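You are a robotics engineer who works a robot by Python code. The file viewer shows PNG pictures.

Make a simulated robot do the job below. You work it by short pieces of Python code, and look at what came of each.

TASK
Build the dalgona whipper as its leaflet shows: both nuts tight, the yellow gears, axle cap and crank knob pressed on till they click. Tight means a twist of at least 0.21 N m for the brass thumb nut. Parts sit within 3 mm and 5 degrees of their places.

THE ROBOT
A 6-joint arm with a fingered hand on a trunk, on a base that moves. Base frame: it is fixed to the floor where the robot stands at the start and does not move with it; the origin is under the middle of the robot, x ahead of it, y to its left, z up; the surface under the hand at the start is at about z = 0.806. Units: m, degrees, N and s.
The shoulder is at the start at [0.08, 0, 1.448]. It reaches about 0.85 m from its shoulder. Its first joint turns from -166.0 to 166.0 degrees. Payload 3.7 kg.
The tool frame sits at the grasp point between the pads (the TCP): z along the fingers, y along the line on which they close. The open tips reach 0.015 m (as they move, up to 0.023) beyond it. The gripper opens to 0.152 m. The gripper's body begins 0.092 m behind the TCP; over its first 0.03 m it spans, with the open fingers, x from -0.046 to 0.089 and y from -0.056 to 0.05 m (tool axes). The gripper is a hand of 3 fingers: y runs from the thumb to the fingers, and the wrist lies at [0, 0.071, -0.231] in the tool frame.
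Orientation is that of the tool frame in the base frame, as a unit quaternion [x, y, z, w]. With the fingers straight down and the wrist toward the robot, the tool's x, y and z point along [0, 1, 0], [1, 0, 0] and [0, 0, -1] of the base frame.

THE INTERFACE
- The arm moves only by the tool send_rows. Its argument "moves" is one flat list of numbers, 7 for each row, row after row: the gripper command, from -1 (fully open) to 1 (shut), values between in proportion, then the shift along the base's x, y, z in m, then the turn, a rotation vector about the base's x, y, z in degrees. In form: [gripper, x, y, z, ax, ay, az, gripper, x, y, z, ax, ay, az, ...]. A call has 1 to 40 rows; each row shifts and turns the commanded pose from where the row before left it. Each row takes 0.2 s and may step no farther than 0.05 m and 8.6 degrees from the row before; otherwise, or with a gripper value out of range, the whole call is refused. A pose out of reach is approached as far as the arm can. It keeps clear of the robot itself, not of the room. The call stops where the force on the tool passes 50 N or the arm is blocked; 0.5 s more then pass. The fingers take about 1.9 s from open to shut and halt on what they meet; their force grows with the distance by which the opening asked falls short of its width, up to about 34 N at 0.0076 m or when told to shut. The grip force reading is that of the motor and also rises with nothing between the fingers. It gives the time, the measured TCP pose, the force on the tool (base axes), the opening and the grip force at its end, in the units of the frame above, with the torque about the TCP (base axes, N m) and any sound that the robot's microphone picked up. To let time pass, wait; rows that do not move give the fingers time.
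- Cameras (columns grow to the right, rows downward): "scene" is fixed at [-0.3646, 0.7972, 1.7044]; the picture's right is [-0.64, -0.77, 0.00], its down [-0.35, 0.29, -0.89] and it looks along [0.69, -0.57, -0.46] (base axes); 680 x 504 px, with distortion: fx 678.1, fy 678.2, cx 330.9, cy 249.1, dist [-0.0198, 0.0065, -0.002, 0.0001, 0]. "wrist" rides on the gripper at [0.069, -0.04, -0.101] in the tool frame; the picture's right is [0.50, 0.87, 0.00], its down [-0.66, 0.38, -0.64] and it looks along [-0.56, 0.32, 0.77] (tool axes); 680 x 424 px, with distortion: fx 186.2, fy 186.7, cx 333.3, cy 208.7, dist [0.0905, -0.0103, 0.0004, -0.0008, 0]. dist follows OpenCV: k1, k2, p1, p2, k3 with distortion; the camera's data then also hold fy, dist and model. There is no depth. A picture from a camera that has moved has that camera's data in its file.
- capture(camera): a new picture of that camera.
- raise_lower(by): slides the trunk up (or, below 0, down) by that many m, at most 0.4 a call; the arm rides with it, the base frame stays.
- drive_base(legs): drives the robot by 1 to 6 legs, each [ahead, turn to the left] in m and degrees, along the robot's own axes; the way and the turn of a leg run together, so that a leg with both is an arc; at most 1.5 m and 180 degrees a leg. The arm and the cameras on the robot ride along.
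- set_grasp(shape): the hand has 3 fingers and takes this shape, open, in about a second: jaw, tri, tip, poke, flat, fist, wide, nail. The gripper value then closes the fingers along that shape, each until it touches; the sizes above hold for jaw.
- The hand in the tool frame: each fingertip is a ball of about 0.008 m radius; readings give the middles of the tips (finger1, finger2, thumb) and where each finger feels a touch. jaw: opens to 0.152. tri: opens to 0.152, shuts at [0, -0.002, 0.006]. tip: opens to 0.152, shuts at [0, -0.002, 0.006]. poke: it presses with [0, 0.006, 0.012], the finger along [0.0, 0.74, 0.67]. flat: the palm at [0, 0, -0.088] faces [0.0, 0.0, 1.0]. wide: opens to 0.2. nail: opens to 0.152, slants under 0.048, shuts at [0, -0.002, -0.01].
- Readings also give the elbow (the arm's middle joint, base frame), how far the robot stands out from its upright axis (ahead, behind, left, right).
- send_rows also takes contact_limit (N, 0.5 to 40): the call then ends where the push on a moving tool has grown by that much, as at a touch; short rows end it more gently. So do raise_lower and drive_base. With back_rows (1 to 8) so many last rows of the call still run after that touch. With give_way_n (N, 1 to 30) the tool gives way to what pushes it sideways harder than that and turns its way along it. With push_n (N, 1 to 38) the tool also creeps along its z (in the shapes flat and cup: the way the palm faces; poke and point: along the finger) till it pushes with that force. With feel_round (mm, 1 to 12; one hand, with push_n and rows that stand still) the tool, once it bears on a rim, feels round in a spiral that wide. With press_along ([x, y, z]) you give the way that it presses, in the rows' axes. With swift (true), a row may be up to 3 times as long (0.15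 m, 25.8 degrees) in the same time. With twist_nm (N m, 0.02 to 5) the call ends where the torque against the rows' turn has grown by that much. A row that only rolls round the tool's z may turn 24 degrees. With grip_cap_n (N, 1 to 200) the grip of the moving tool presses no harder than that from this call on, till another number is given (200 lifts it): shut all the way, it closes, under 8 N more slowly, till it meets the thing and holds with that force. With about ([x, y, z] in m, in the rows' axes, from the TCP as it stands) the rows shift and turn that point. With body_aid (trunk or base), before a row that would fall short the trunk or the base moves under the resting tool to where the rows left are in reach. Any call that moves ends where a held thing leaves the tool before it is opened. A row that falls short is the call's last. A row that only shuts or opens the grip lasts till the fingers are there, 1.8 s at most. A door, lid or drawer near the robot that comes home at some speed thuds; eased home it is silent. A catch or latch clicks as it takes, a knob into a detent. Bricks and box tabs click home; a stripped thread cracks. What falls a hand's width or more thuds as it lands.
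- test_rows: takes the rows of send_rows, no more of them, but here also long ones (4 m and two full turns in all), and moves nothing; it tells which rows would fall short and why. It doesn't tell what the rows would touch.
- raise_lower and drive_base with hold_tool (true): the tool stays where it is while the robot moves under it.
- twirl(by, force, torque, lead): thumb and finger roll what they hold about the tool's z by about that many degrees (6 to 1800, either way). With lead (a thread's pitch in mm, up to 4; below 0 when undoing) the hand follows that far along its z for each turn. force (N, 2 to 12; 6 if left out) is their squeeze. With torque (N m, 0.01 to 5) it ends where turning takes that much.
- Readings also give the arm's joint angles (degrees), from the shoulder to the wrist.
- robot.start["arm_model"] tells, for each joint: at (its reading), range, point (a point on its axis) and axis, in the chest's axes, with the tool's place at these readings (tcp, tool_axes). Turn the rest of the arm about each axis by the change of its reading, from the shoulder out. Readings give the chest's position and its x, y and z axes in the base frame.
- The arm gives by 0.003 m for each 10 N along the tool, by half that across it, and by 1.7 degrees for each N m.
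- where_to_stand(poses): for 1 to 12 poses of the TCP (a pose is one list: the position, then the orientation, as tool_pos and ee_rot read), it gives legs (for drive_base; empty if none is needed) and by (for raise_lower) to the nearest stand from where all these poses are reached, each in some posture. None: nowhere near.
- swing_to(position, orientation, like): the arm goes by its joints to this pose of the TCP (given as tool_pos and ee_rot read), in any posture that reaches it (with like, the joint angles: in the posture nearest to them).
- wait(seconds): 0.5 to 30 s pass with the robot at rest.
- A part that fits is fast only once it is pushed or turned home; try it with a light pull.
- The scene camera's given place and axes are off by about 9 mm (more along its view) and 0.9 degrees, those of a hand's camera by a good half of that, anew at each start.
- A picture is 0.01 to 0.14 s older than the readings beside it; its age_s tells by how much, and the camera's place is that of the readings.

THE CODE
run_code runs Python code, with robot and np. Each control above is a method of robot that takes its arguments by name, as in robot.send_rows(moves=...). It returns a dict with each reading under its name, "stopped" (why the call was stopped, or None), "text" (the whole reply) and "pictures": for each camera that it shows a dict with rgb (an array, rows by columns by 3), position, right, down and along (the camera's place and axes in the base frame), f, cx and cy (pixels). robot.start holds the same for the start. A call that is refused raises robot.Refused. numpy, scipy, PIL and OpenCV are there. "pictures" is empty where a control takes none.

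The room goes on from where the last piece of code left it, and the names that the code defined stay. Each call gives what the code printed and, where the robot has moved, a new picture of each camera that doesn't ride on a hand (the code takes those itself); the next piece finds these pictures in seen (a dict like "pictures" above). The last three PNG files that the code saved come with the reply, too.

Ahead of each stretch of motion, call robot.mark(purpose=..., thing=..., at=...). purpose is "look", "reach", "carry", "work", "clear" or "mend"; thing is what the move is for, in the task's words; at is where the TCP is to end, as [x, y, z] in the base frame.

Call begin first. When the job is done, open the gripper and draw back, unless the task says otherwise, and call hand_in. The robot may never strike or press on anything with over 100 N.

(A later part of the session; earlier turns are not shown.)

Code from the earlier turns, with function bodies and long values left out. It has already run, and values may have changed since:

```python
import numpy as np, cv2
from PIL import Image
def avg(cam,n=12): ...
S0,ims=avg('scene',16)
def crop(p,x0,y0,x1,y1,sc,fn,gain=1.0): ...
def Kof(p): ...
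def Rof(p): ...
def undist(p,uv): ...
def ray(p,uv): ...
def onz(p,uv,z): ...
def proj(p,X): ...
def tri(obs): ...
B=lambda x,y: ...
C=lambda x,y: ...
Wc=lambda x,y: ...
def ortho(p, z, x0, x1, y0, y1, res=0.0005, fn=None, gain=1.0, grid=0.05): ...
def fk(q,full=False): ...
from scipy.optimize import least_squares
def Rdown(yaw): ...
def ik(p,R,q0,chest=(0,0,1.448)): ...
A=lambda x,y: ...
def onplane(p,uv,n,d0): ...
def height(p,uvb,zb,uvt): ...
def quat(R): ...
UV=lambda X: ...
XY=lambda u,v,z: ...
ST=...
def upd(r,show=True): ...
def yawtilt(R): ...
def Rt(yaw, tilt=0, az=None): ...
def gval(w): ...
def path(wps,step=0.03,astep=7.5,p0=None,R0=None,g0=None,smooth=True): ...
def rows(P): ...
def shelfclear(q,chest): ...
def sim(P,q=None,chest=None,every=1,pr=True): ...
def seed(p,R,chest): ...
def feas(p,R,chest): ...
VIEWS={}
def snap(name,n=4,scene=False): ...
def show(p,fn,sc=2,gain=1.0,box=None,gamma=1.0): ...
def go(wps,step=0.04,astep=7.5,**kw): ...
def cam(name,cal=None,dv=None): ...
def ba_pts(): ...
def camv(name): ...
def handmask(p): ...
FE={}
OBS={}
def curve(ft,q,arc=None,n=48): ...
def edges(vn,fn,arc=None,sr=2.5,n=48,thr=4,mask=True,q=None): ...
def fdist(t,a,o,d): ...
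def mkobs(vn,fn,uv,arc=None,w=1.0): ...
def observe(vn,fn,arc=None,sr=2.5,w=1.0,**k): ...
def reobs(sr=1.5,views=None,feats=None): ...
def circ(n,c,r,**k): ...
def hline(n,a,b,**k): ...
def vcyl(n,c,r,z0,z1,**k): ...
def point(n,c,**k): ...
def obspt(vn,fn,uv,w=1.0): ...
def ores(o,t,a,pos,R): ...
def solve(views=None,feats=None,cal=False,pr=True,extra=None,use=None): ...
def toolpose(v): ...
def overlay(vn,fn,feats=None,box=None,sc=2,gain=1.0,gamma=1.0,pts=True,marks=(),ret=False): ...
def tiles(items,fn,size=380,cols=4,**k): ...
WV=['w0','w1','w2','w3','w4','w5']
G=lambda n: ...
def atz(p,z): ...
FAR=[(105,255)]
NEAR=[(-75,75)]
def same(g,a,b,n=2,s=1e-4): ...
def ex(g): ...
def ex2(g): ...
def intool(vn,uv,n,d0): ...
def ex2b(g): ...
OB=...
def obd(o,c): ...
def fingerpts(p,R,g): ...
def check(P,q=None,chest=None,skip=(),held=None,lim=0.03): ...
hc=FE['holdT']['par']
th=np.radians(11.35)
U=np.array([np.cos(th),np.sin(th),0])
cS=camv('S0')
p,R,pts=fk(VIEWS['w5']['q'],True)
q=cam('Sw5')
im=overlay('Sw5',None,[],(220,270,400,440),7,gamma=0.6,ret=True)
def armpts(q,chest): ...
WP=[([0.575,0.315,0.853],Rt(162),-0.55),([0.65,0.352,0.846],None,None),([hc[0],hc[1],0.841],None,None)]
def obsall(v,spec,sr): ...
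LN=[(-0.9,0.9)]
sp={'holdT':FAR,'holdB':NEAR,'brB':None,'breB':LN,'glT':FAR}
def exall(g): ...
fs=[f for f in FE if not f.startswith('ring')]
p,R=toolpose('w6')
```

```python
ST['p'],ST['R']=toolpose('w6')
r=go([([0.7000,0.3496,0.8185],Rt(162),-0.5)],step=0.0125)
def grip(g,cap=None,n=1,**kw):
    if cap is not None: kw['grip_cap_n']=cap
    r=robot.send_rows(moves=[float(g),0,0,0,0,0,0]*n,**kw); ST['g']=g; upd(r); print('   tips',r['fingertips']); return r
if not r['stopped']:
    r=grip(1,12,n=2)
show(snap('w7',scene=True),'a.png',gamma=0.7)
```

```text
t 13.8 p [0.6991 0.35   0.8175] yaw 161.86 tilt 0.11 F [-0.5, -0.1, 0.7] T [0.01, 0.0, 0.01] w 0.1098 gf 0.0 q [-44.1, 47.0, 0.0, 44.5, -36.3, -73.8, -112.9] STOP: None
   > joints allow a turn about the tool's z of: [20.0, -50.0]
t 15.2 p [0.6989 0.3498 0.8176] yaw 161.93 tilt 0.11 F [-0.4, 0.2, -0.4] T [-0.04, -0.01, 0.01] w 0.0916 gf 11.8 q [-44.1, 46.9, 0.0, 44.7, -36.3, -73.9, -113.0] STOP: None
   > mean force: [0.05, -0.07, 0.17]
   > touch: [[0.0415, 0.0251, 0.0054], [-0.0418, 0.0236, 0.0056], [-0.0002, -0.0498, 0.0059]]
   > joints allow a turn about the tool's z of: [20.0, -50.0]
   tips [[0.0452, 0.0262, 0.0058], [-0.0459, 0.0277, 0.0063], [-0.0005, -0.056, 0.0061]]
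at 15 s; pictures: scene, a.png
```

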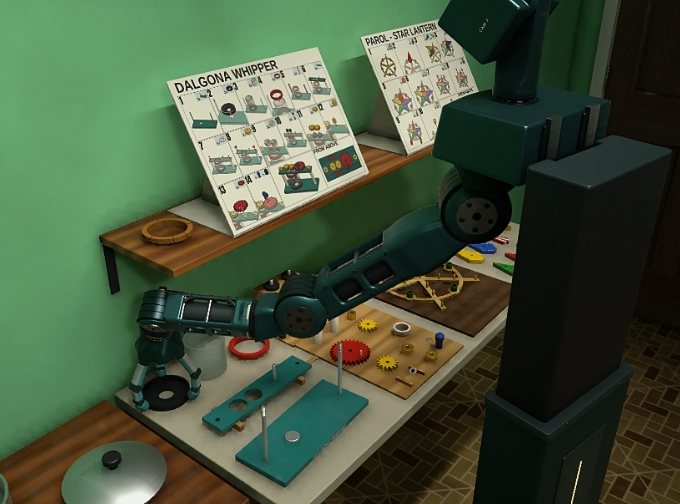

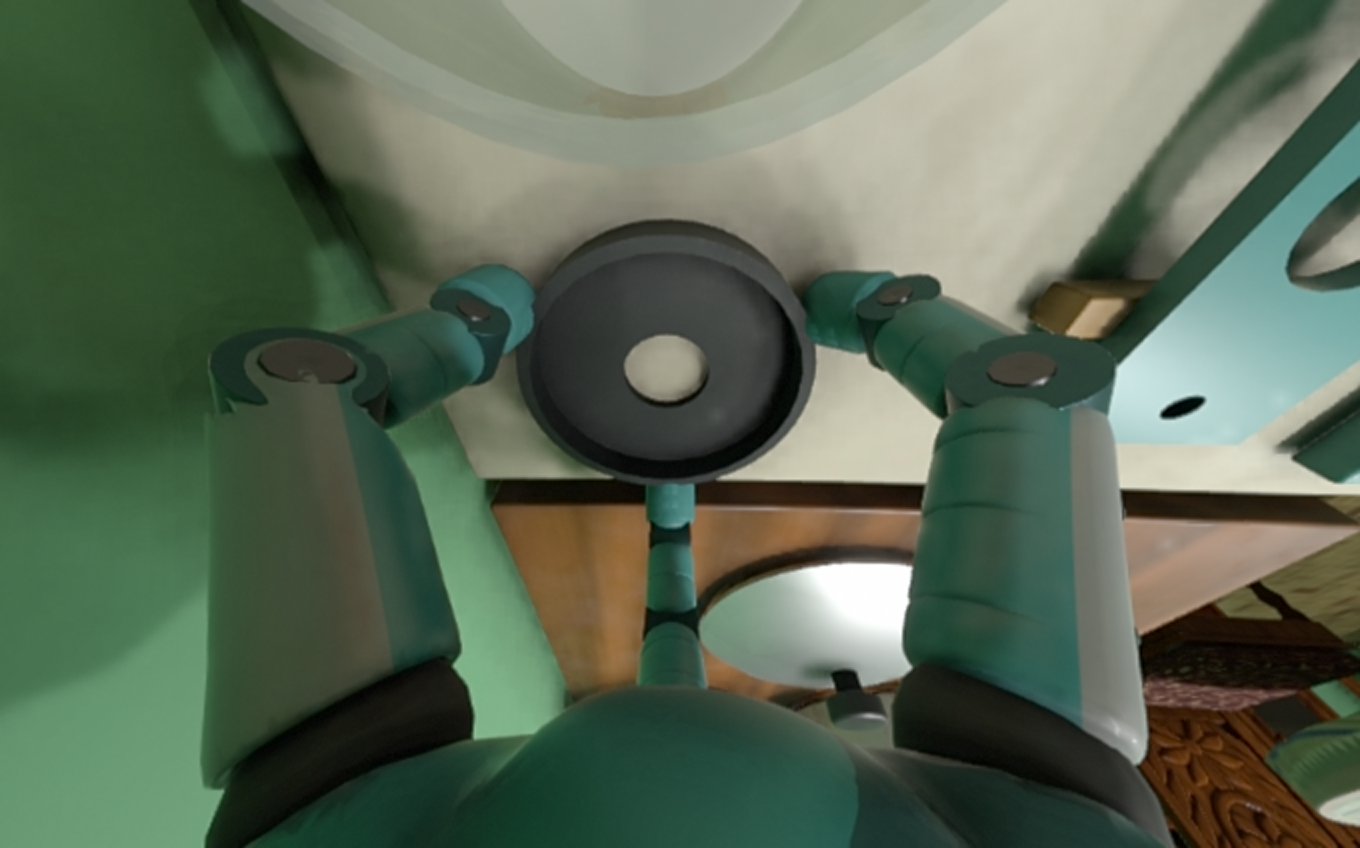

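```python
def ringheld(r,z,rad=0.003,n=16): return [((r*np.cos(a),r*np.sin(a),z),rad) for a in np.arange(n)*2*np.pi/n]
bs=FE['boss']['par']
OB.pop('holder',None)
ST['p']=np.array([0.6995,0.3497,0.818]);ST['R']=Rt(162)
gh=gval(0.094)
WP=[([0.693,0.349,0.842],None,gh,0.015),([0.635,0.335,0.847],Rt(168),None),([0.56,0.275,0.855],Rt(188),None),([0.50,0.228,0.855],Rt(205),None),([bs[0],bs[1],0.846],Rt(210),None,0.025)]
P=path(WP,step=0.035,g0=gh);check(P,held=ringheld(0.046,0.0135))
print(robot.test_rows(moves=rows(P))['text'])
```

```text
rows 14 joint margin (np.float64(8.0), 10, 'j7') end q [ -60.   -5.  134.  -19.  -92. -157.]
   {'table/held': (0.0, 0), 'table/finger': (0.002, 0), 'bridge/held': (0.0102, 5), 'shelf/arm': (0.0111, 4), 'bridge/finger': (0.0122, 5), 'wall/finger': (0.0123, 0), 'base/held': (0.013, 14), 'base/finger': (0.015, 14), 'rodL/held': (0.0225, 14), 'glass/held': (0.023, 0), 'rodL/finger': (0.0234, 12), 'glass/arm': (0.024, 0), 'rodL/arm': (0.0249, 14)}
every row is in reach
fingertips at the last pose, as now bent (base frame): [[0.422, 0.184, 0.838], [0.376, 0.262, 0.838], [0.471, 0.264, 0.838]]
at 15 s; pictures: scene
```

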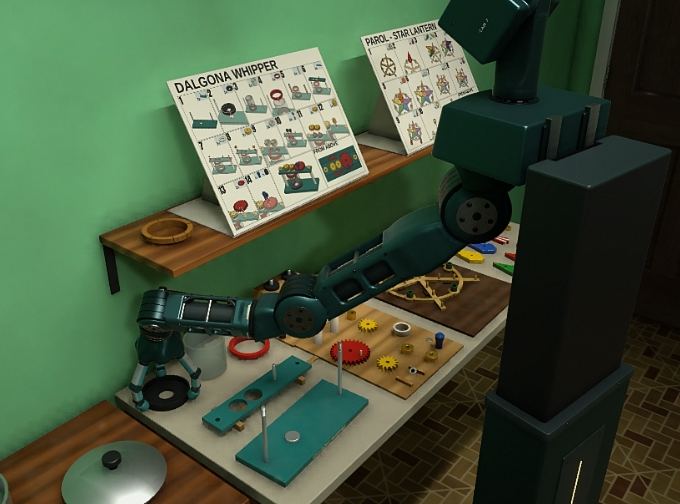

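```python
def carry(wps,step=0.035,astep=7.5,**kw):
    ST['g']=1.0
    return go([(w[0],w[1],1.0)+tuple(w[3:]) for w in wps],step,astep,**kw)
robot.mark(purpose='carry',thing='black glass holder',at=[float(bs[0]),float(bs[1]),0.833])
r=carry(WP)
show(snap('w8',scene=True),'a.png',gamma=0.7)
```

```text
t 18.5 p [0.4223 0.2357 0.8455] yaw 209.49 tilt 0.49 F [0.8, 0.2, -0.9] T [0.0, 0.01, 0.02] w 0.0915 gf 11.1 q [-60.7, -5.3, 0.0, 133.6, -19.8, -92.2, -156.1] STOP: None
   > touch: [[0.0404, 0.0244, 0.0062], [-0.0422, 0.0234, 0.0062], [-0.0001, -0.0501, 0.0064]]
   > joints allow a turn about the tool's z of: [40.0, -10.0]
at 18 s; pictures: scene, a.png
```

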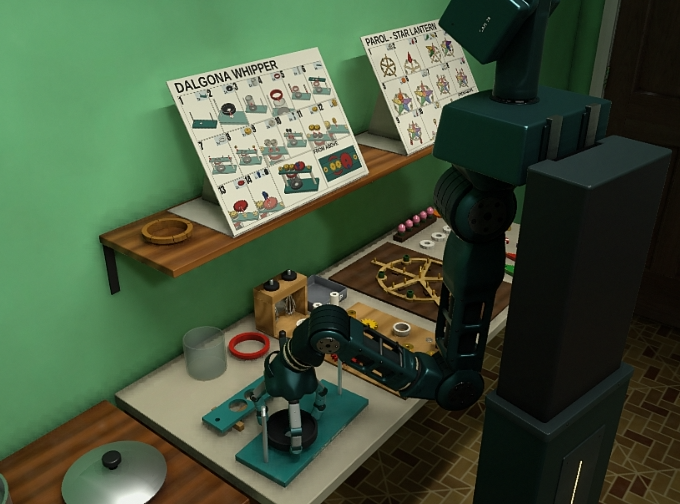

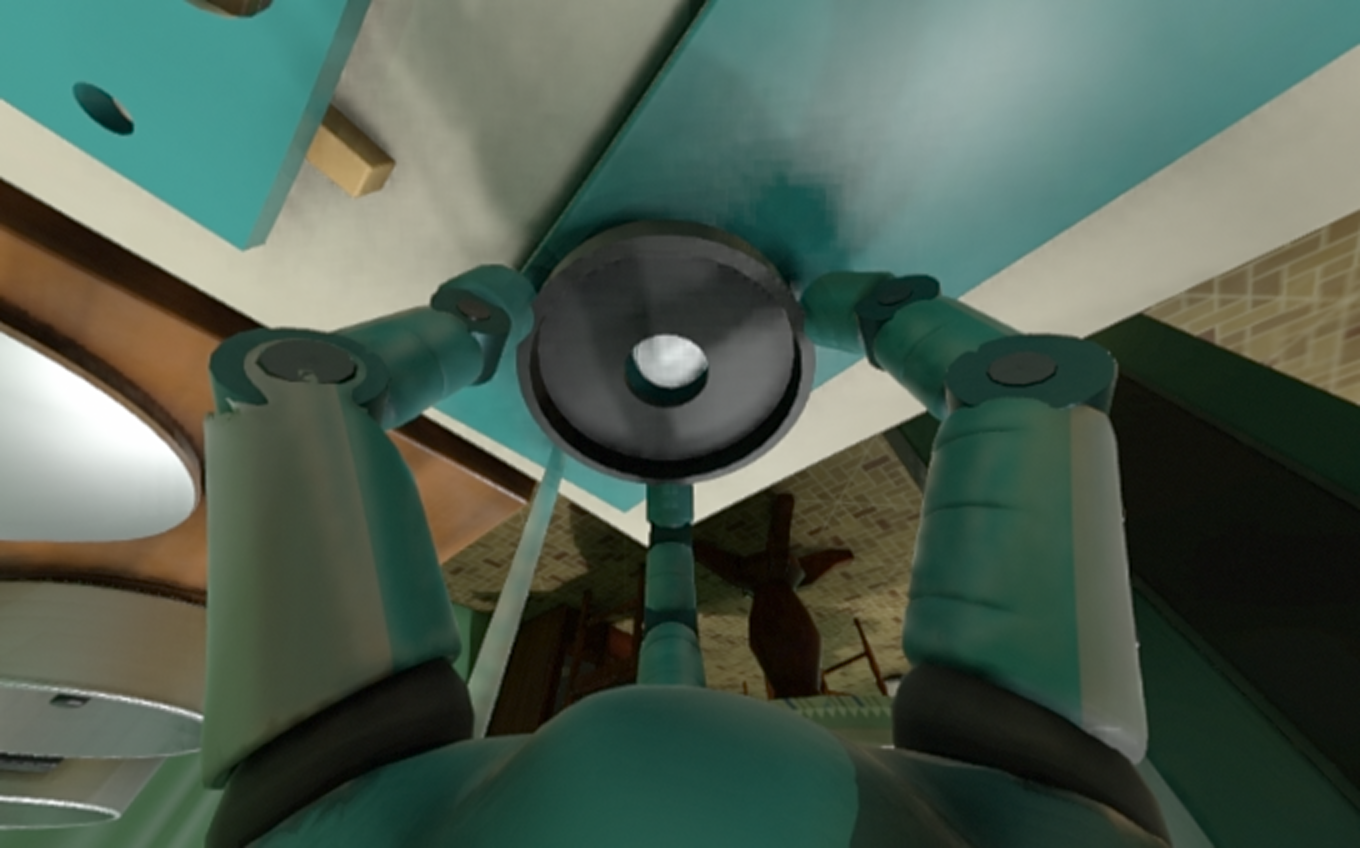

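```python
def locate(v,sp,srs=(4,2,1.3),pr=True):
    for i,sr in enumerate(srs):
        obsall(v,sp,sr); res=solve([v],pr=(pr and i==len(srs)-1))
    if pr: print('  ',{k[1]:(len(e),round(float(np.median(np.abs(e))),2)) for k,e in res.items()})
    p,R=toolpose(v); ST['p'],ST['R']=p,R
    if pr: print('   tool',p,'yaw %.2f tilt %.2f'%yawtilt(R),'z axis',R[:,2])
    return p,R
def fitpart(v,name,c,circles,srs=(4,2,1.3),zsig=0.001,pr=True,more=(),mask=True):
    """circles: list of (dz,r,arc); rigid stack of horizontal circles; fit x,y,z of c in view(s) v"""
    vs=[v]+list(more); c=np.array(c,float); z0=c[2]
    for sr in srs:
        ob=[]
        for vv in vs:
            q=camv(vv)
            for i,(dz,r,arc) in enumerate(circles):
                fn='%s_%d'%(name,i); circ(fn,c+[0,0,dz],r,tmp=True)
                uv=edges(vv,fn,arc,sr,n=64,mask=mask)
                if len(uv)>=4: ob.append((mkobs(vv,fn,uv),dz,r,q['position'],Rof(q),vv,fn))
        def f(x): return np.concatenate([ores(o,'circle',[x[0],x[1],x[2]+dz,r],pos,R)/0.25*min(1,np.sqrt(8/len(o['uv']))) for o,dz,r,pos,R,_,_ in ob]+[[(x[2]-z0)/zsig]])
        s=least_squares(f,c,loss='soft_l1',f_scale=0.5,x_scale=1e-3); c=s.x
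    for i,(dz,r,arc) in enumerate(circles): circ('%s_%d'%(name,i),c+[0,0,dz],r,tmp=True)
    if pr: print(name,c,'sd',(np.sqrt(np.diag(np.linalg.inv(s.jac.T@s.jac)))*1000).round(2),[(len(o['uv']),round(float(np.median(ores(o,'circle',[c[0],c[1],c[2]+dz,r],pos,R))),2),round(float(np.median(np.abs(ores(o,'circle',[c[0],c[1],c[2]+dz,r],pos,R)))),2)) for o,dz,r,pos,R,_,_ in ob])
    return c
p,R=locate('w8',{'baseF':LN,'baseB':[(-0.6,0.9)],'baseL':LN,'breF':LN,'breL':LN,'brL':None,'rodL':[(0.2,1)],'boss':[(120,240)]})
c=fitpart('w8','hh',p+R@[0,-0.002,0.0172],[(0,0.0489,[(-50,50)]),(0.0147,0.0489,[(95,165),(195,265)])])
print('offset to boss',bs[:3]-c,'in tool',R.T@(c-p))
overlay('w8','a.png',[k[1] for k in OBS if k[0]=='w8']+['hh_0','hh_1'],gamma=0.7)
```

```text
w8 dtool mm [-0.1 -0.3  0.1] deg [ 0.    0.09 -0.13] sd [0.2 0.2 0.1]
   {'baseF': (23, 0.14), 'baseB': (14, 1.32), 'baseL': (42, 0.04), 'breF': (12, 0.24), 'breL': (33, 0.06), 'brL': (40, 0.29), 'rodL': (36, 0.25), 'boss': (16, 0.23)}
   tool [0.4222 0.2354 0.8456] yaw 209.35 tilt 0.40 z axis [ 0.0066  0.0022 -1.    ]
hh [0.4242 0.2375 0.8294] sd [0.07 0.08 0.13] [(17, -0.03, 0.09), (25, 0.0, 0.04)]
offset to boss [-0.001  -0.0021 -0.008 ] in tool [-0.0008 -0.0027  0.0161]
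at 18 s; pictures: a.png
```

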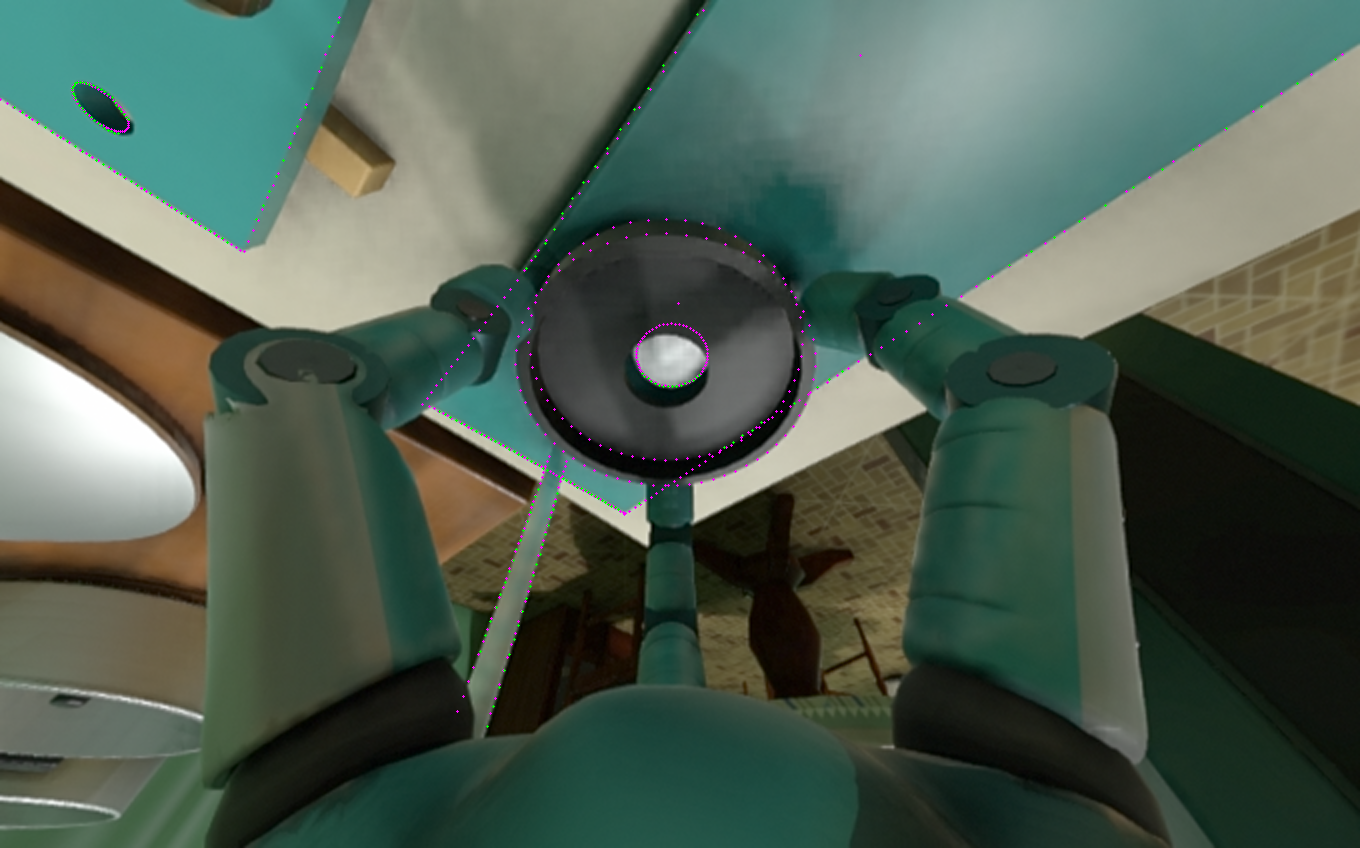

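```python
def rel(steps,g=None,**kw):
    g=ST['g'] if g is None else g; m=[]
    for s in steps:
        s=list(s); gg=s[6] if len(s)>6 else g
        m+=[float(gg)]+[float(x) for x in (s+[0,0,0])[:6]]; ST['g']=gg
    return upd(robot.send_rows(moves=m,**kw))
r=rel([(-0.001,-0.0021,-0.004),(0,0,-0.003),(0,0,-0.003),(0,0,-0.002),(0,0,-0.002)],contact_limit=4)
snap('w9')
p,R=locate('w9',{'baseF':LN,'baseL':LN,'breF':LN,'breL':LN,'brL':None,'rodL':[(0.2,1)]})
c=fitpart('w9','hh',p+R@[-0.0008,-0.0027,0.0161],[(0,0.0489,[(-50,50)]),(0.0147,0.0489,[(95,165),(195,265)])])
print('offset to boss',bs[:3]-c,'in tool',R.T@(c-p))
show(VIEWS['w9'],'a.png',4,box=(220,80,450,280),gamma=0.7)
```

```text
t 20.2 p [0.4205 0.2329 0.8332] yaw 209.49 tilt 0.32 F [0.5, -0.4, 1.3] T [0.01, 0.04, -0.02] w 0.0912 gf 11.8 q [-60.6, -6.8, 0.0, 132.2, -19.6, -89.6, -155.2] STOP: stopped in row 5: the force on the tool changed by as much as was asked; the commanded pose now lies on the row's line, as far along as the tool got
   > touch: [[0.04, 0.0234, 0.0054], [-0.0414, 0.0224, 0.0055], [0.0, -0.0499, 0.0055]]
   > joints allow a turn about the tool's z of: [50.0, -10.0]
   > stopped in row 5: the force on the tool changed by as much as was asked; the commanded pose now lies on the row's line, as far along as the tool got
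w9 dtool mm [ 0.1 -1.2 -0.2] deg [-0.04  0.17 -0.03] sd [0.4 0.2 0.2]
   {'baseF': (22, 0.14), 'baseL': (43, 0.06), 'breL': (24, 0.05), 'brL': (32, 0.18), 'rodL': (28, 0.07)}
   tool [0.4206 0.2317 0.833 ] yaw 209.46 tilt 0.15 z axis [ 0.0025  0.0008 -1.    ]
hh [0.4234 0.2345 0.8186] sd [0.09 0.09 0.13] [(17, -0.07, 0.19), (25, -0.01, 0.05)]
offset to boss [-0.0002  0.001   0.0029] in tool [-0.001  -0.0038  0.0144]
at 20 s; pictures: scene, a.png
```

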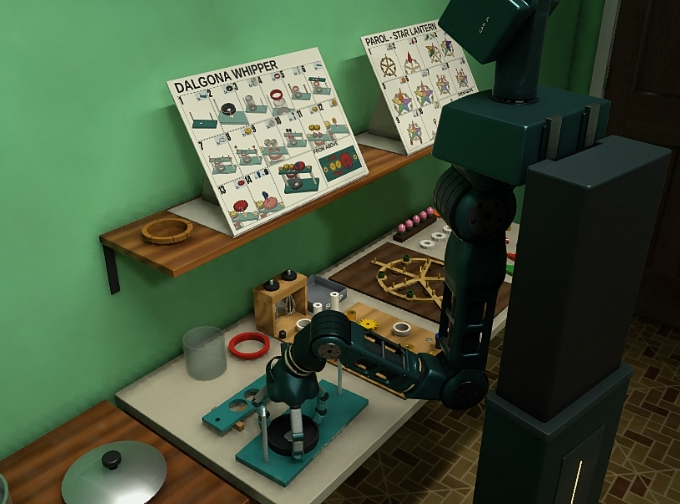

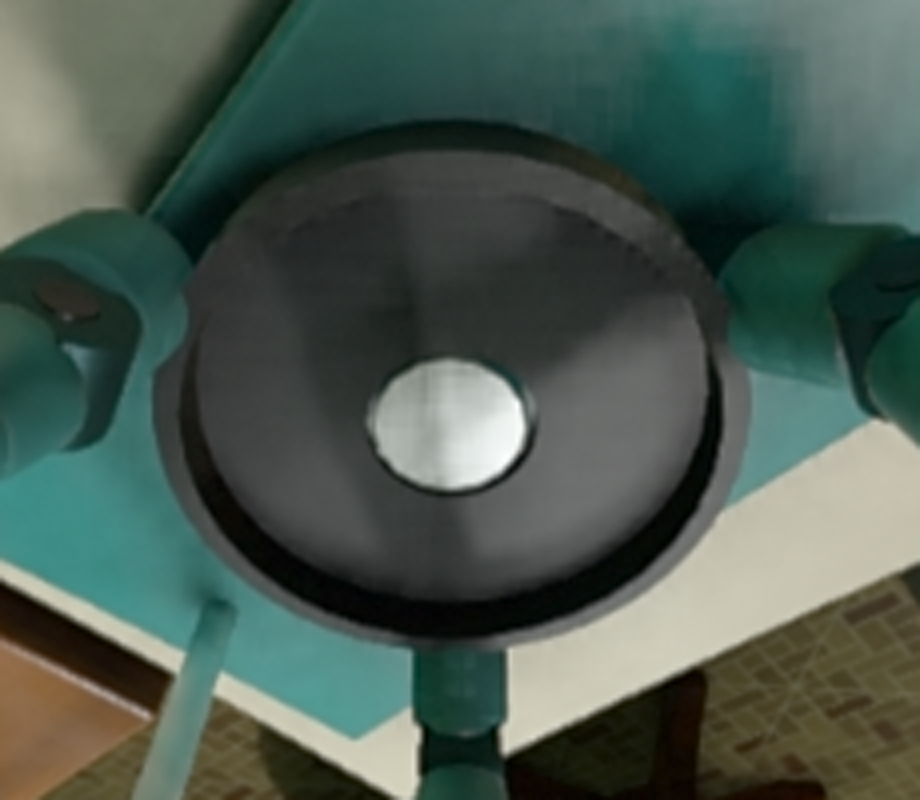

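```python
gl=FE['glT']['par'].copy(); OB['glass']=('c',gl[0],gl[1],0.0433,0.881); OB['holder']=('c',bs[0],bs[1],0.049,0.832)
p0=ST['p'].copy()
go_=-0.5
WP=[([p0[0]+0.004,p0[1],0.858],None,go_,0.02),([0.47,0.232,0.872],Rt(202,3,190),go_),([0.56,0.24,0.892],Rt(178,14,190),go_),([0.64,0.242,0.888],Rt(162,22,190),go_)]
WP2=[([0.70,0.24,0.887],Rt(158,22,190),go_),([gl[0]-0.003,gl[1],0.880],Rt(157,20,190),go_),([gl[0],gl[1],0.852],Rt(156,7,190),go_),([gl[0],gl[1],0.834],Rt(156),go_)]
P=path(WP+WP2,step=0.035,astep=4,g0=go_);check(P)
```

```text
rows 25 joint margin (np.float64(11.1), 2, 'j4') end q [ -33.   37.   68.  -33.  -82. -125.]
   {'base/finger': (0.0019, 0), 'holder/finger': (0.004, 0), 'wall/finger': (0.008, 25), 'glass/finger': (0.0102, 21), 'shelf/arm': (0.0106, 20), 'table/finger': (0.0169, 0), 'rodL/finger': (0.0176, 4), 'axle/finger': (0.0189, 14), 'rodR/arm': (0.0237, 21), 'rodL/arm': (0.0247, 0), 'glass/arm': (0.025, 25), 'wall/arm': (0.0275, 25)}
at 20 s; pictures: none, as the robot has not moved
```

```python
robot.mark(purpose='clear',thing='black glass holder',at=[float(x) for x in WP[0][0]])
r=grip(go_)
robot.mark(purpose='reach',thing='glass',at=[float(gl[0]),float(gl[1]),0.834])
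ST['p']=p0;ST['R']=Rt(209.5)
r=go(WP,step=0.035)
show(snap('w10',scene=True),'a.png',gamma=0.7)
show(VIEWS['Sw10'],'b.png',6,box=(170,300,380,490),gamma=0.7)
```

```text
t 21.6 p [0.4205 0.2329 0.8331] yaw 209.49 tilt 0.36 F [0.2, 0.3, 0.3] T [-0.07, 0.04, -0.03] w 0.1128 gf 0.0 q [-60.7, -6.8, 0.0, 132.2, -19.7, -89.5, -155.1] STOP: None
   > mean force: [0.27, 0.04, 0.44]
   > joints allow a turn about the tool's z of: [50.0, -10.0]
   tips [[0.0561, 0.0328, 0.0065], [-0.0566, 0.0332, 0.0054], [0.0008, -0.0653, 0.006]]
t 24.3 p [0.6406 0.244  0.8876] yaw 162.11 tilt 21.96 F [0.9, 0.5, -1.0] T [0.01, -0.01, 0.01] w 0.1129 gf 0.0 q [-45.5, 13.9, 0.0, 110.2, -46.3, -82.9, -124.8] STOP: None
   > joints allow a turn about the tool's z of: [50.0, -40.0]
at 24 s; pictures: scene, a.png, b.png
```

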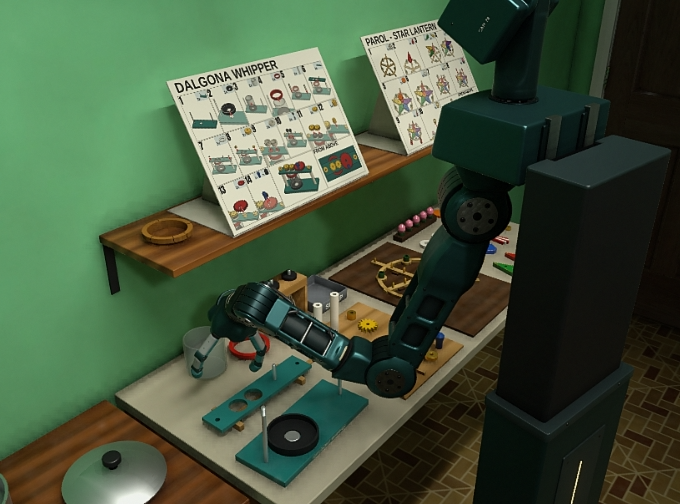

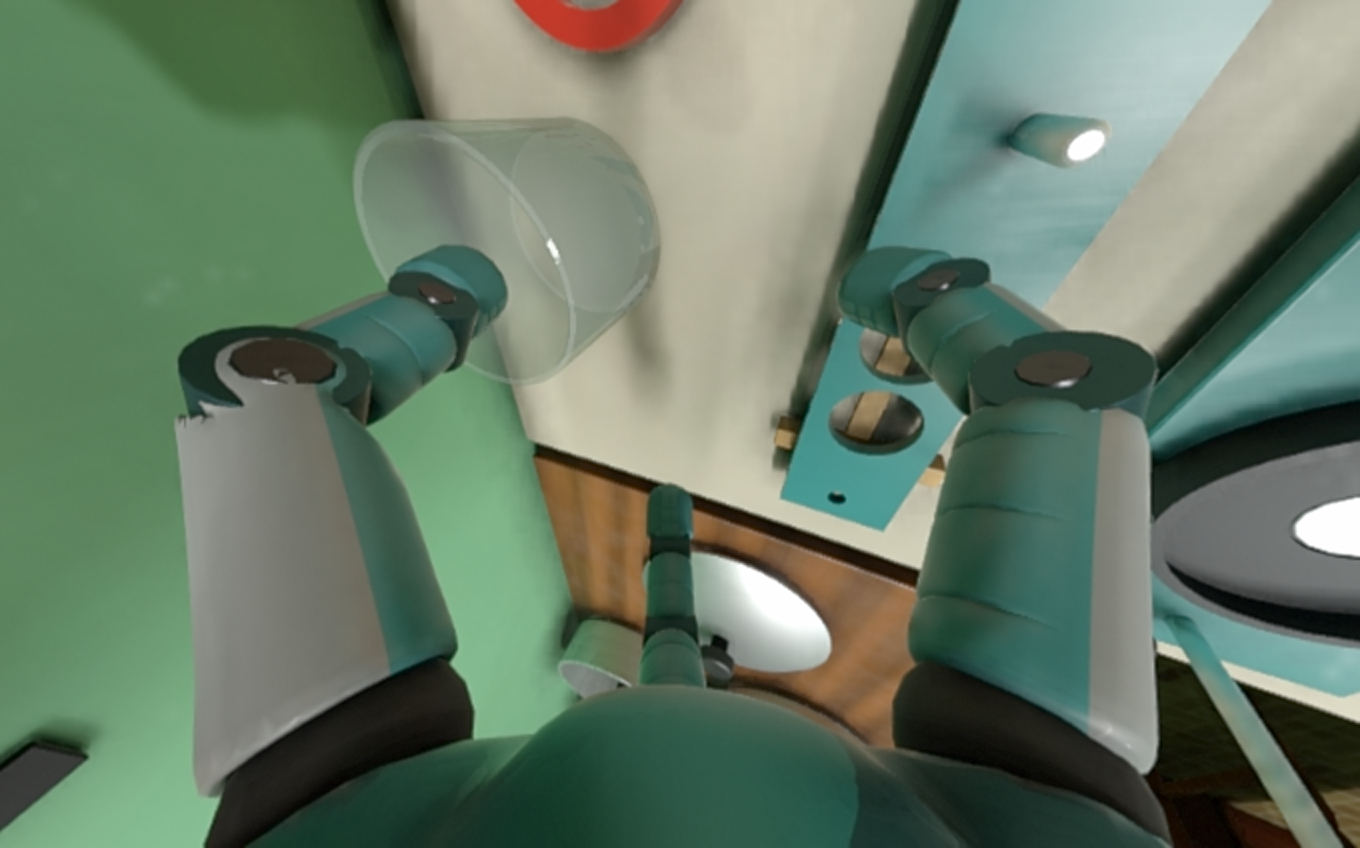

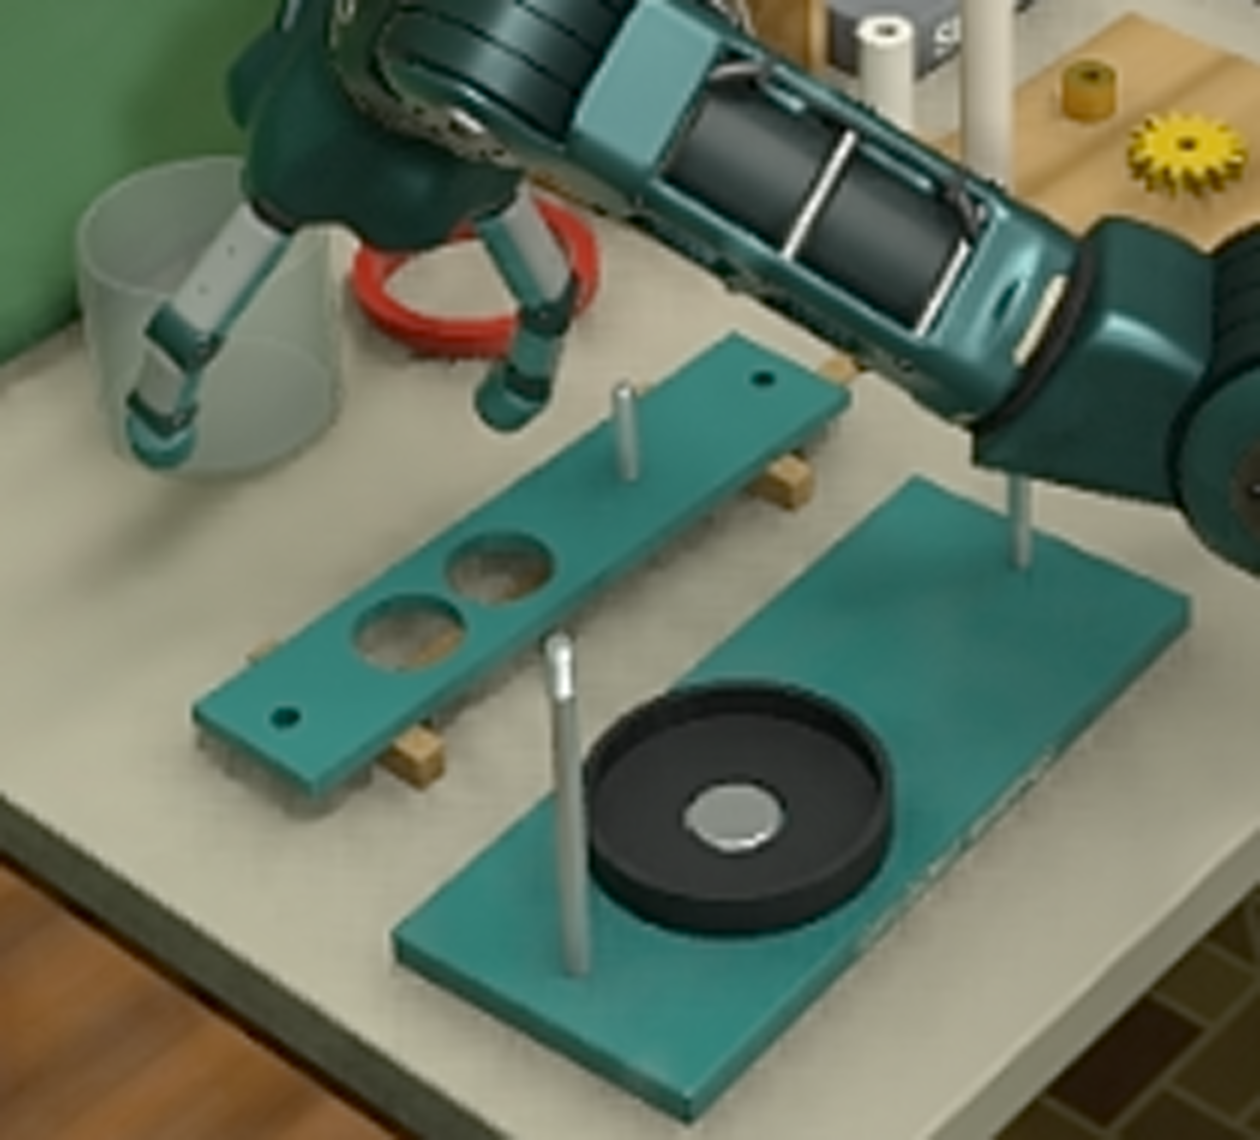

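```python
p,R=locate('w10',{'brB':None,'brL':None,'breF':LN,'breL':LN,'breB':LN,'glT':FAR,'glB':NEAR,'baseL':[(-0.9,0.9)],'rodL':None,'boss':None})
WV+=['w8','w10']
OBS.pop(('w8','baseB'),None)
fs=[f for f in FE if not f.startswith('ring') and not FE[f].get('tmp')]
res=solve(WV,fs,cal=True,extra=exall,pr=['glT','glB','boss','rodL','rodR','baseF','matF'])
for a,b in [((35,741),(110,716)),((87,754),(140,706)),((35,741),(140,706)),((87,754),(110,716))]:
    Xb,e=tri([(camv('w10'),Wc(*a)),(camv('S0'),A(*b))]);print(UV(Xb),e)
bs=FE['boss']['par']
c=fitpart('Sw10','hh',[bs[0],bs[1],0.8162],[(0,0.0489,[(-70,70)]),(0.0147,0.0489,[(100,260)])],more=['w10'],srs=(2,1.3))
show(VIEWS['w10'],'a.png',8,box=(0,350,100,424));show(S0,'b.png',10,box=(90,225,190,305),gamma=0.6)
```

```text
w10 dtool mm [0.1 0.3 0.1] deg [-0.08  0.01 -0.03] sd [0.1 0.2 0.1]
   {'brB': (48, 0.16), 'brL': (48, 0.06), 'breF': (22, 0.39), 'breL': (44, 0.06), 'breB': (30, 0.46), 'glT': (12, 0.07), 'glB': (18, 0.17), 'baseL': (16, 0.06), 'rodL': (33, 0.21), 'boss': (19, 0.14)}
   tool [0.6407 0.2443 0.8877] yaw 162.09 tilt 21.94 z axis [ 0.3683  0.0628 -0.9276]
cal w [-0.0024  0.0038  0.0006 -0.0039  0.0076 -0.0029] [0.0004 0.0004 0.0003 0.0011 0.0013 0.0012] 
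cal s [-0.0046 -0.0006  0.0113  0.      0.0062  0.0015]
w0 dtool mm [-0.2  0.2  0.6] deg [ 0.   -0.01 -0.04] sd [0.7 0.7 0.6]
w1 dtool mm [-0.4 -0.7 -0.7] deg [-0.04  0.07  0.03] sd [0.7 0.7 0.4]
w2 dtool mm [ 0.5  1.2 -0.7] deg [-0.04  0.04  0.03] sd [0.6 0.7 0.5]
w3 dtool mm [-0.  -0.6  0.9] deg [ 0.    0.04 -0.06] sd [0.5 0.6 0.5]
w4 dtool mm [-0.1  0.  -0. ] deg [ 0.07 -0.04 -0.02] sd [0.5 0.6 0.4]
w5 dtool mm [ 0.7 -0.1  0.7] deg [0.01 0.12 0.03] sd [0.3 0.3 0.2]
w6 dtool mm [-0.4 -0.1 -1. ] deg [ 0.04 -0.   -0.09] sd [0.5 0.5 0.4]
w8 dtool mm [ 0.3 -0.5  0.5] deg [-0.06  0.15 -0.05] sd [0.3 0.2 0.1]
w10 dtool mm [0.  0.2 0. ] deg [-0.02 -0.01 -0.08] sd [0.4 0.4 0.3]
boss [0.4232 0.2355 0.8214 0.0137] sd [0.3 0.4 0.4 0.1] {'w2': 0.19, 'w3': 0.09, 'w4': 0.09, 'w5': 0.11, 'w8': 0.12, 'w10': 0.16}
baseF [ 0.3781  0.1825  0.8161 -1.3109] sd [ 5.2 19.3  0.4  1.7] {'w2': 0.24, 'w3': 0.23, 'w4': 0.2, 'w5': 0.16, 'S0': 0.17, 'w8': 0.06, 'w9': 0.07}
matF [ 0.3988 -0.1328  0.8056 -1.3739] sd [ 3.9 19.6  0.8  2.5] {'w0': 0.15, 'w2': 0.13}
rodL [0.4045 0.3076 0.0041 0.825 ] sd [0.4 0.5 0. ] {'w3': 0.13, 'w4': 0.15, 'w5': 0.13, 'S0': 0.33, 'w8': 0.08, 'w9': 0.07, 'w10': 0.14}
rodR [0.4636 0.0859 0.0039 0.825 ] sd [0.3 0.5 0.1] {'w1': 0.07, 'w2': 0.13, 'S0': 0.15}
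glT [0.7276 0.2388 0.8807 0.0433] sd [0.5 0.3 0.4 0.2] {'w4': 0.06, 'S0': 0.15, 'w10': 0.08}
glB [0.7277 0.2387 0.8013 0.0434] sd [0.5 0.3 0.4 0.2] {'w3': 0.11, 'w4': 0.22, 'w5': 0.18, 'S0': 0.3, 'w10': 0.11}
[0.857  0.2268 1.0183] [0.0045 0.0045]
[0.837  0.2218 1.021 ] [0.0032 0.0032]
[0.8462 0.215  1.0192] [0.001 0.001]
[0.8473 0.234  1.0202] [0.0001 0.0001]
hh [0.4236 0.2353 0.8174] sd [0.15 0.17 0.14] [(25, 0.22, 0.25), (29, 0.1, 0.2), (8, 0.08, 0.08), (9, 0.35, 0.35)]
at 24 s; pictures: a.png, b.png
```

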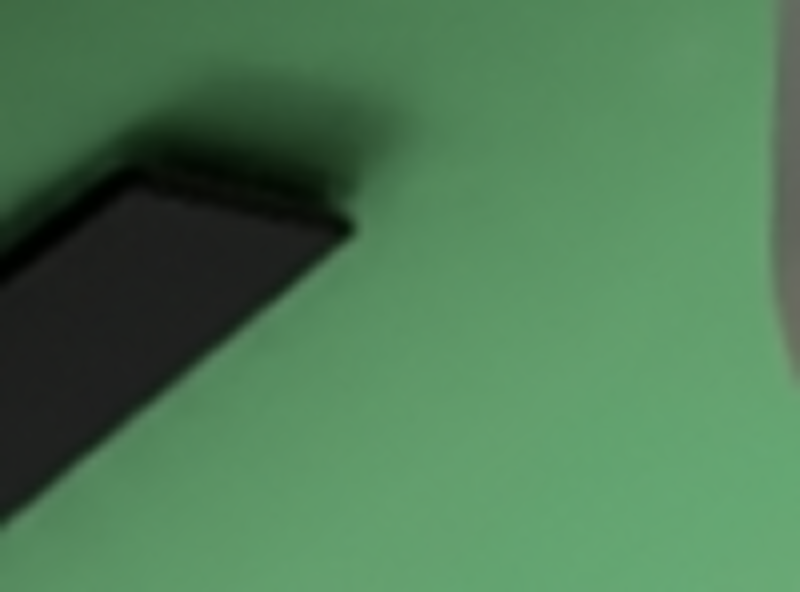

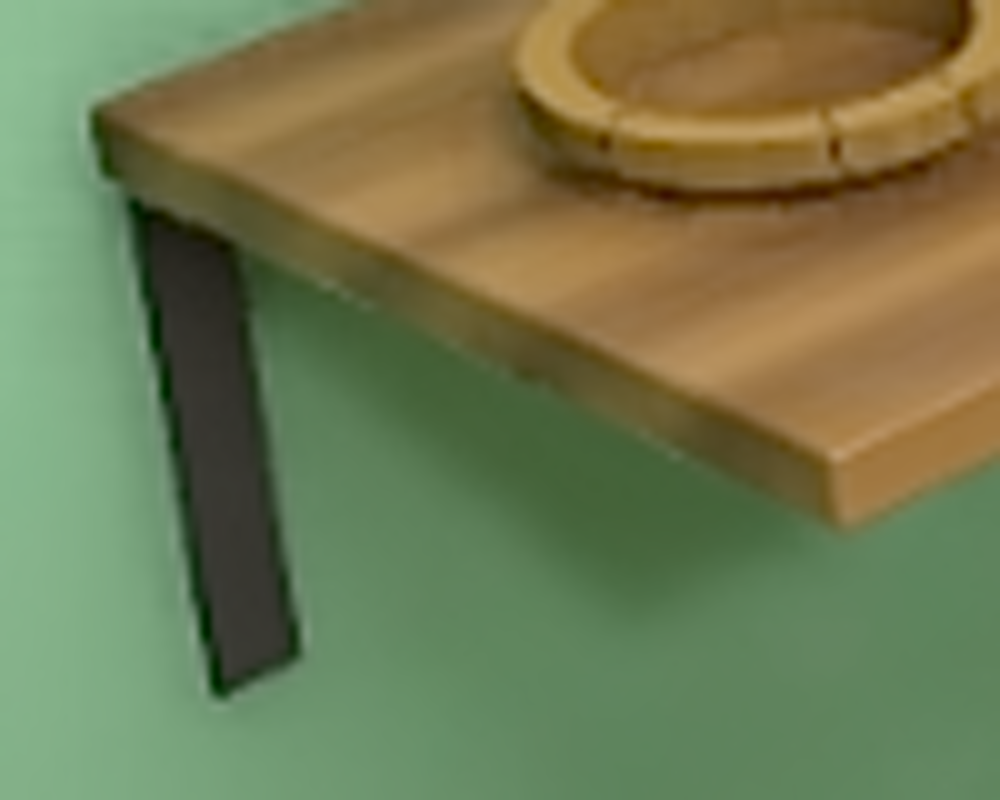

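```python
SHELF_U,SHELF_Z=0.635,1.131
ST['p'],ST['R']=toolpose('w10')
WP2=[([0.70,0.24,0.885],Rt(158,22,190),go_),([gl[0]-0.003,gl[1],0.878],Rt(157,20,190),go_),([gl[0],gl[1],0.850],Rt(156,7,190),go_),([gl[0],gl[1],0.834],Rt(156),go_)]
check(path(WP2,step=0.03,astep=5))
r=go(WP2,step=0.03,astep=5)
snap('w11')
p,R=locate('w11',{'brB':None,'brL':None,'breB':LN,'breL':LN,'glB':[(100,260)],'glT':[(150,210)]})
print('glass in tool',R.T@(FE['glB']['par'][:3]-p))
overlay('w11','a.png',gamma=0.7)
```

```text
rows 8 joint margin (np.float64(32.1), 0, 'j6') end q [ -33.   37.   68.  -33.  -82. -125.]
   {'wall/finger': (0.008, 8), 'glass/finger': (0.0102, 5), 'shelf/arm': (0.0107, 4), 'table/finger': (0.018, 8), 'rodR/arm': (0.0236, 5), 'glass/arm': (0.025, 8), 'axle/finger': (0.0268, 0), 'wall/arm': (0.0275, 8)}
t 26.2 p [0.7269 0.2406 0.8333] yaw 156.17 tilt 0.00 F [-0.2, -0.9, -0.5] T [-0.02, 0.02, 0.04] w 0.1129 gf 0.1 q [-32.9, 36.9, 0.0, 67.8, -32.9, -81.5, -125.3] STOP: None
   > joints allow a turn about the tool's z of: [60.0, -40.0]
w11 dtool mm [ 0.   0.2 -0.3] deg [-0.02  0.12 -0.01] sd [0.5 0.5 0.2]
   {'breB': (11, 0.06), 'glB': (20, 0.32), 'glT': (5, 0.23)}
   tool [0.7269 0.2408 0.833 ] yaw 156.16 tilt 0.12 z axis [-0.002  -0.0003 -1.    ]
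glass in tool [ 0.0016 -0.0016  0.0317]
at 26 s; pictures: scene, a.png
```

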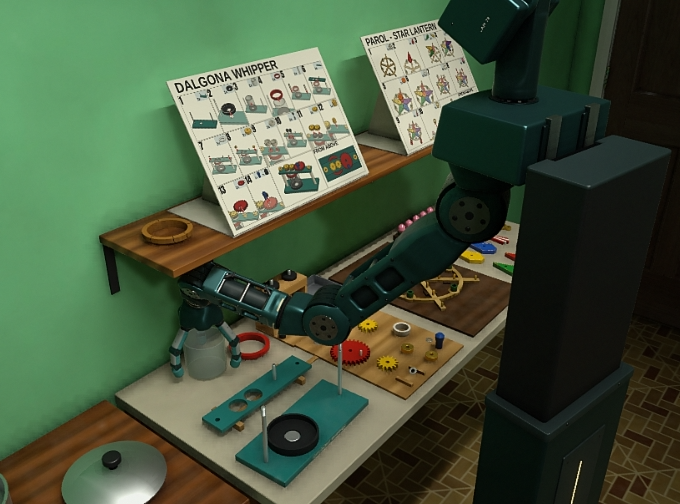

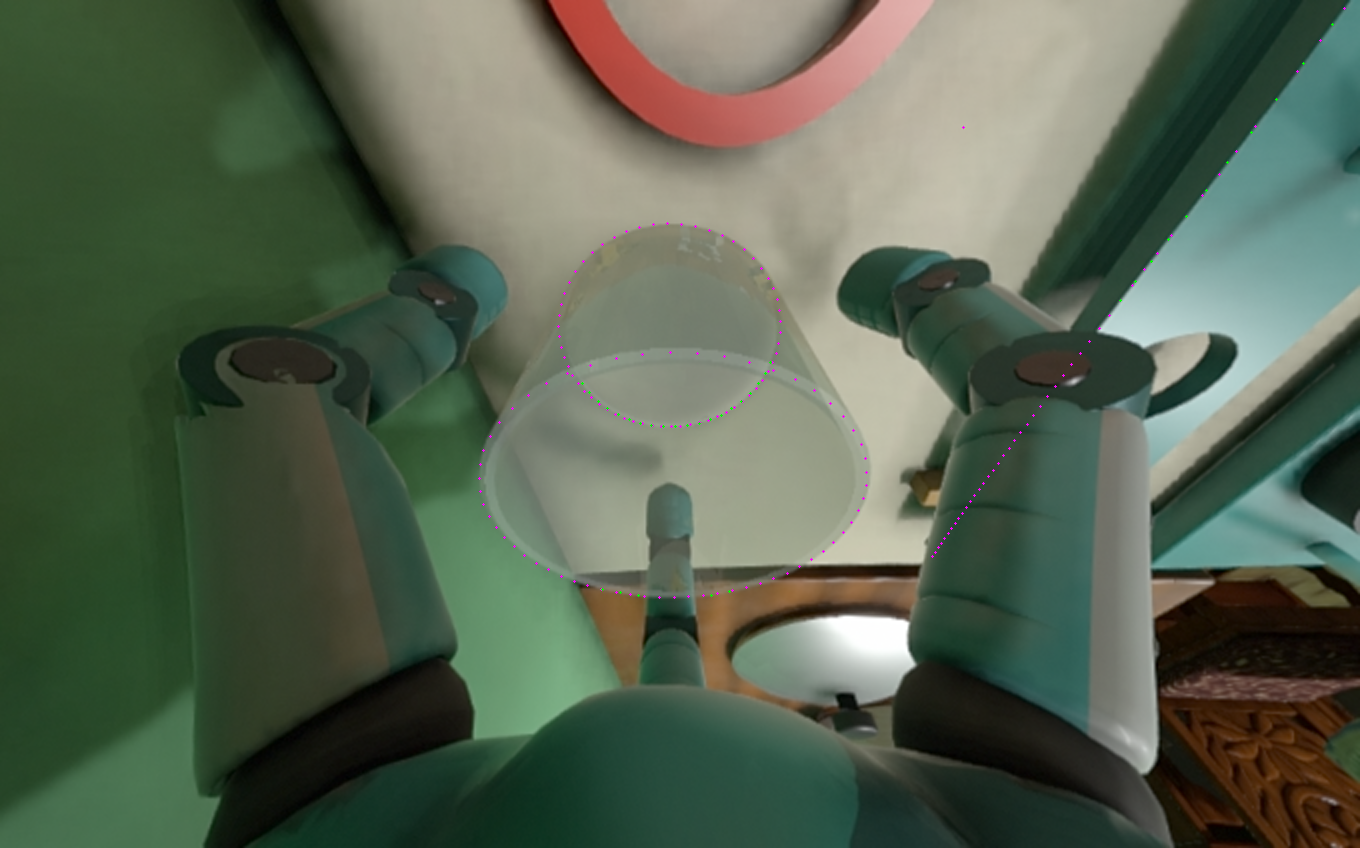

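```python
r=grip(1,12)
snap('w12')
p,R=locate('w12',{'breB':LN,'ringT':[(90,270)],'ringTi':[(100,260)]},pr=False)
GLC=[(0,0.0433,[(0,360)]),(0.0785,0.0437,[(0,360)])]
c=fitpart('w12','gg',FE['glB']['par'][:3],GLC,srs=(3,2,1.3),zsig=0.0003); print('in tool',R.T@(c-p),p)
overlay('w12','a.png',['gg_0','gg_1','ringT','ringTi'],gamma=0.8)
OB.pop('glass')
gh=gval(0.08)
WP=[([0.720,0.2395,0.846],None,gh,0.015),([0.675,0.238,0.856],Rt(160),None),([0.64,0.238,0.868],Rt(168),None),([0.58,0.24,0.888],Rt(184),None),([0.51,0.232,0.885],Rt(201),None),([bs[0],bs[1],0.875],Rt(210),None,0.03)]
P=path(WP,step=0.035,g0=gh);check(P,held=ringheld(0.040,0.029)+ringheld(0.040,0.0))
```

```text
t 28.3 p [0.7269 0.2407 0.8333] yaw 156.33 tilt 0.36 F [-0.4, 0.1, -1.1] T [-0.02, -0.01, 0.03] w 0.0821 gf 12.1 q [-32.9, 36.8, 0.0, 68.0, -32.9, -81.4, -125.2] STOP: None
   > mean force: [-0.17, -0.03, -0.01]
   > touch: [[0.0381, 0.0223, 0.0064], [-0.0373, 0.0224, 0.0061], [0.0005, -0.0442, 0.0068]]
   > joints allow a turn about the tool's z of: [60.0, -40.0]
   tips [[0.0421, 0.0254, 0.0065], [-0.0419, 0.0245, 0.0063], [-0.0005, -0.0507, 0.006]]
gg [0.7284 0.2384 0.8021] sd [0.07 0.08 0.1 ] [(47, -0.16, 0.24), (56, 0.05, 0.19)]
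in tool [ 0.002  -0.0015  0.0305] [0.7276 0.2408 0.8325]
rows 15 joint margin (np.float64(9.1), 15, 'j4') end q [ -60.   -2.  138.  -19. -100. -160.]
   {'shelf/arm': (-0.0044, 5), 'table/held': (-0.0012, 0), 'holder/held': (0.011, 15), 'wall/finger': (0.0117, 0), 'bridge/held': (0.0136, 6), 'table/finger': (0.0162, 0), 'rodL/finger': (0.022, 14), 'ring/held': (0.0232, 2), 'axle/finger': (0.0247, 8), 'rodR/arm': (0.0253, 4), 'base/held': (0.0265, 15), 'wall/arm': (0.0282, 0), 'rodL/held': (0.0283, 15), 'holder/finger': (0.0285, 15), 'axle/held': (0.0288, 9)}
at 28 s; pictures: scene, a.png
```

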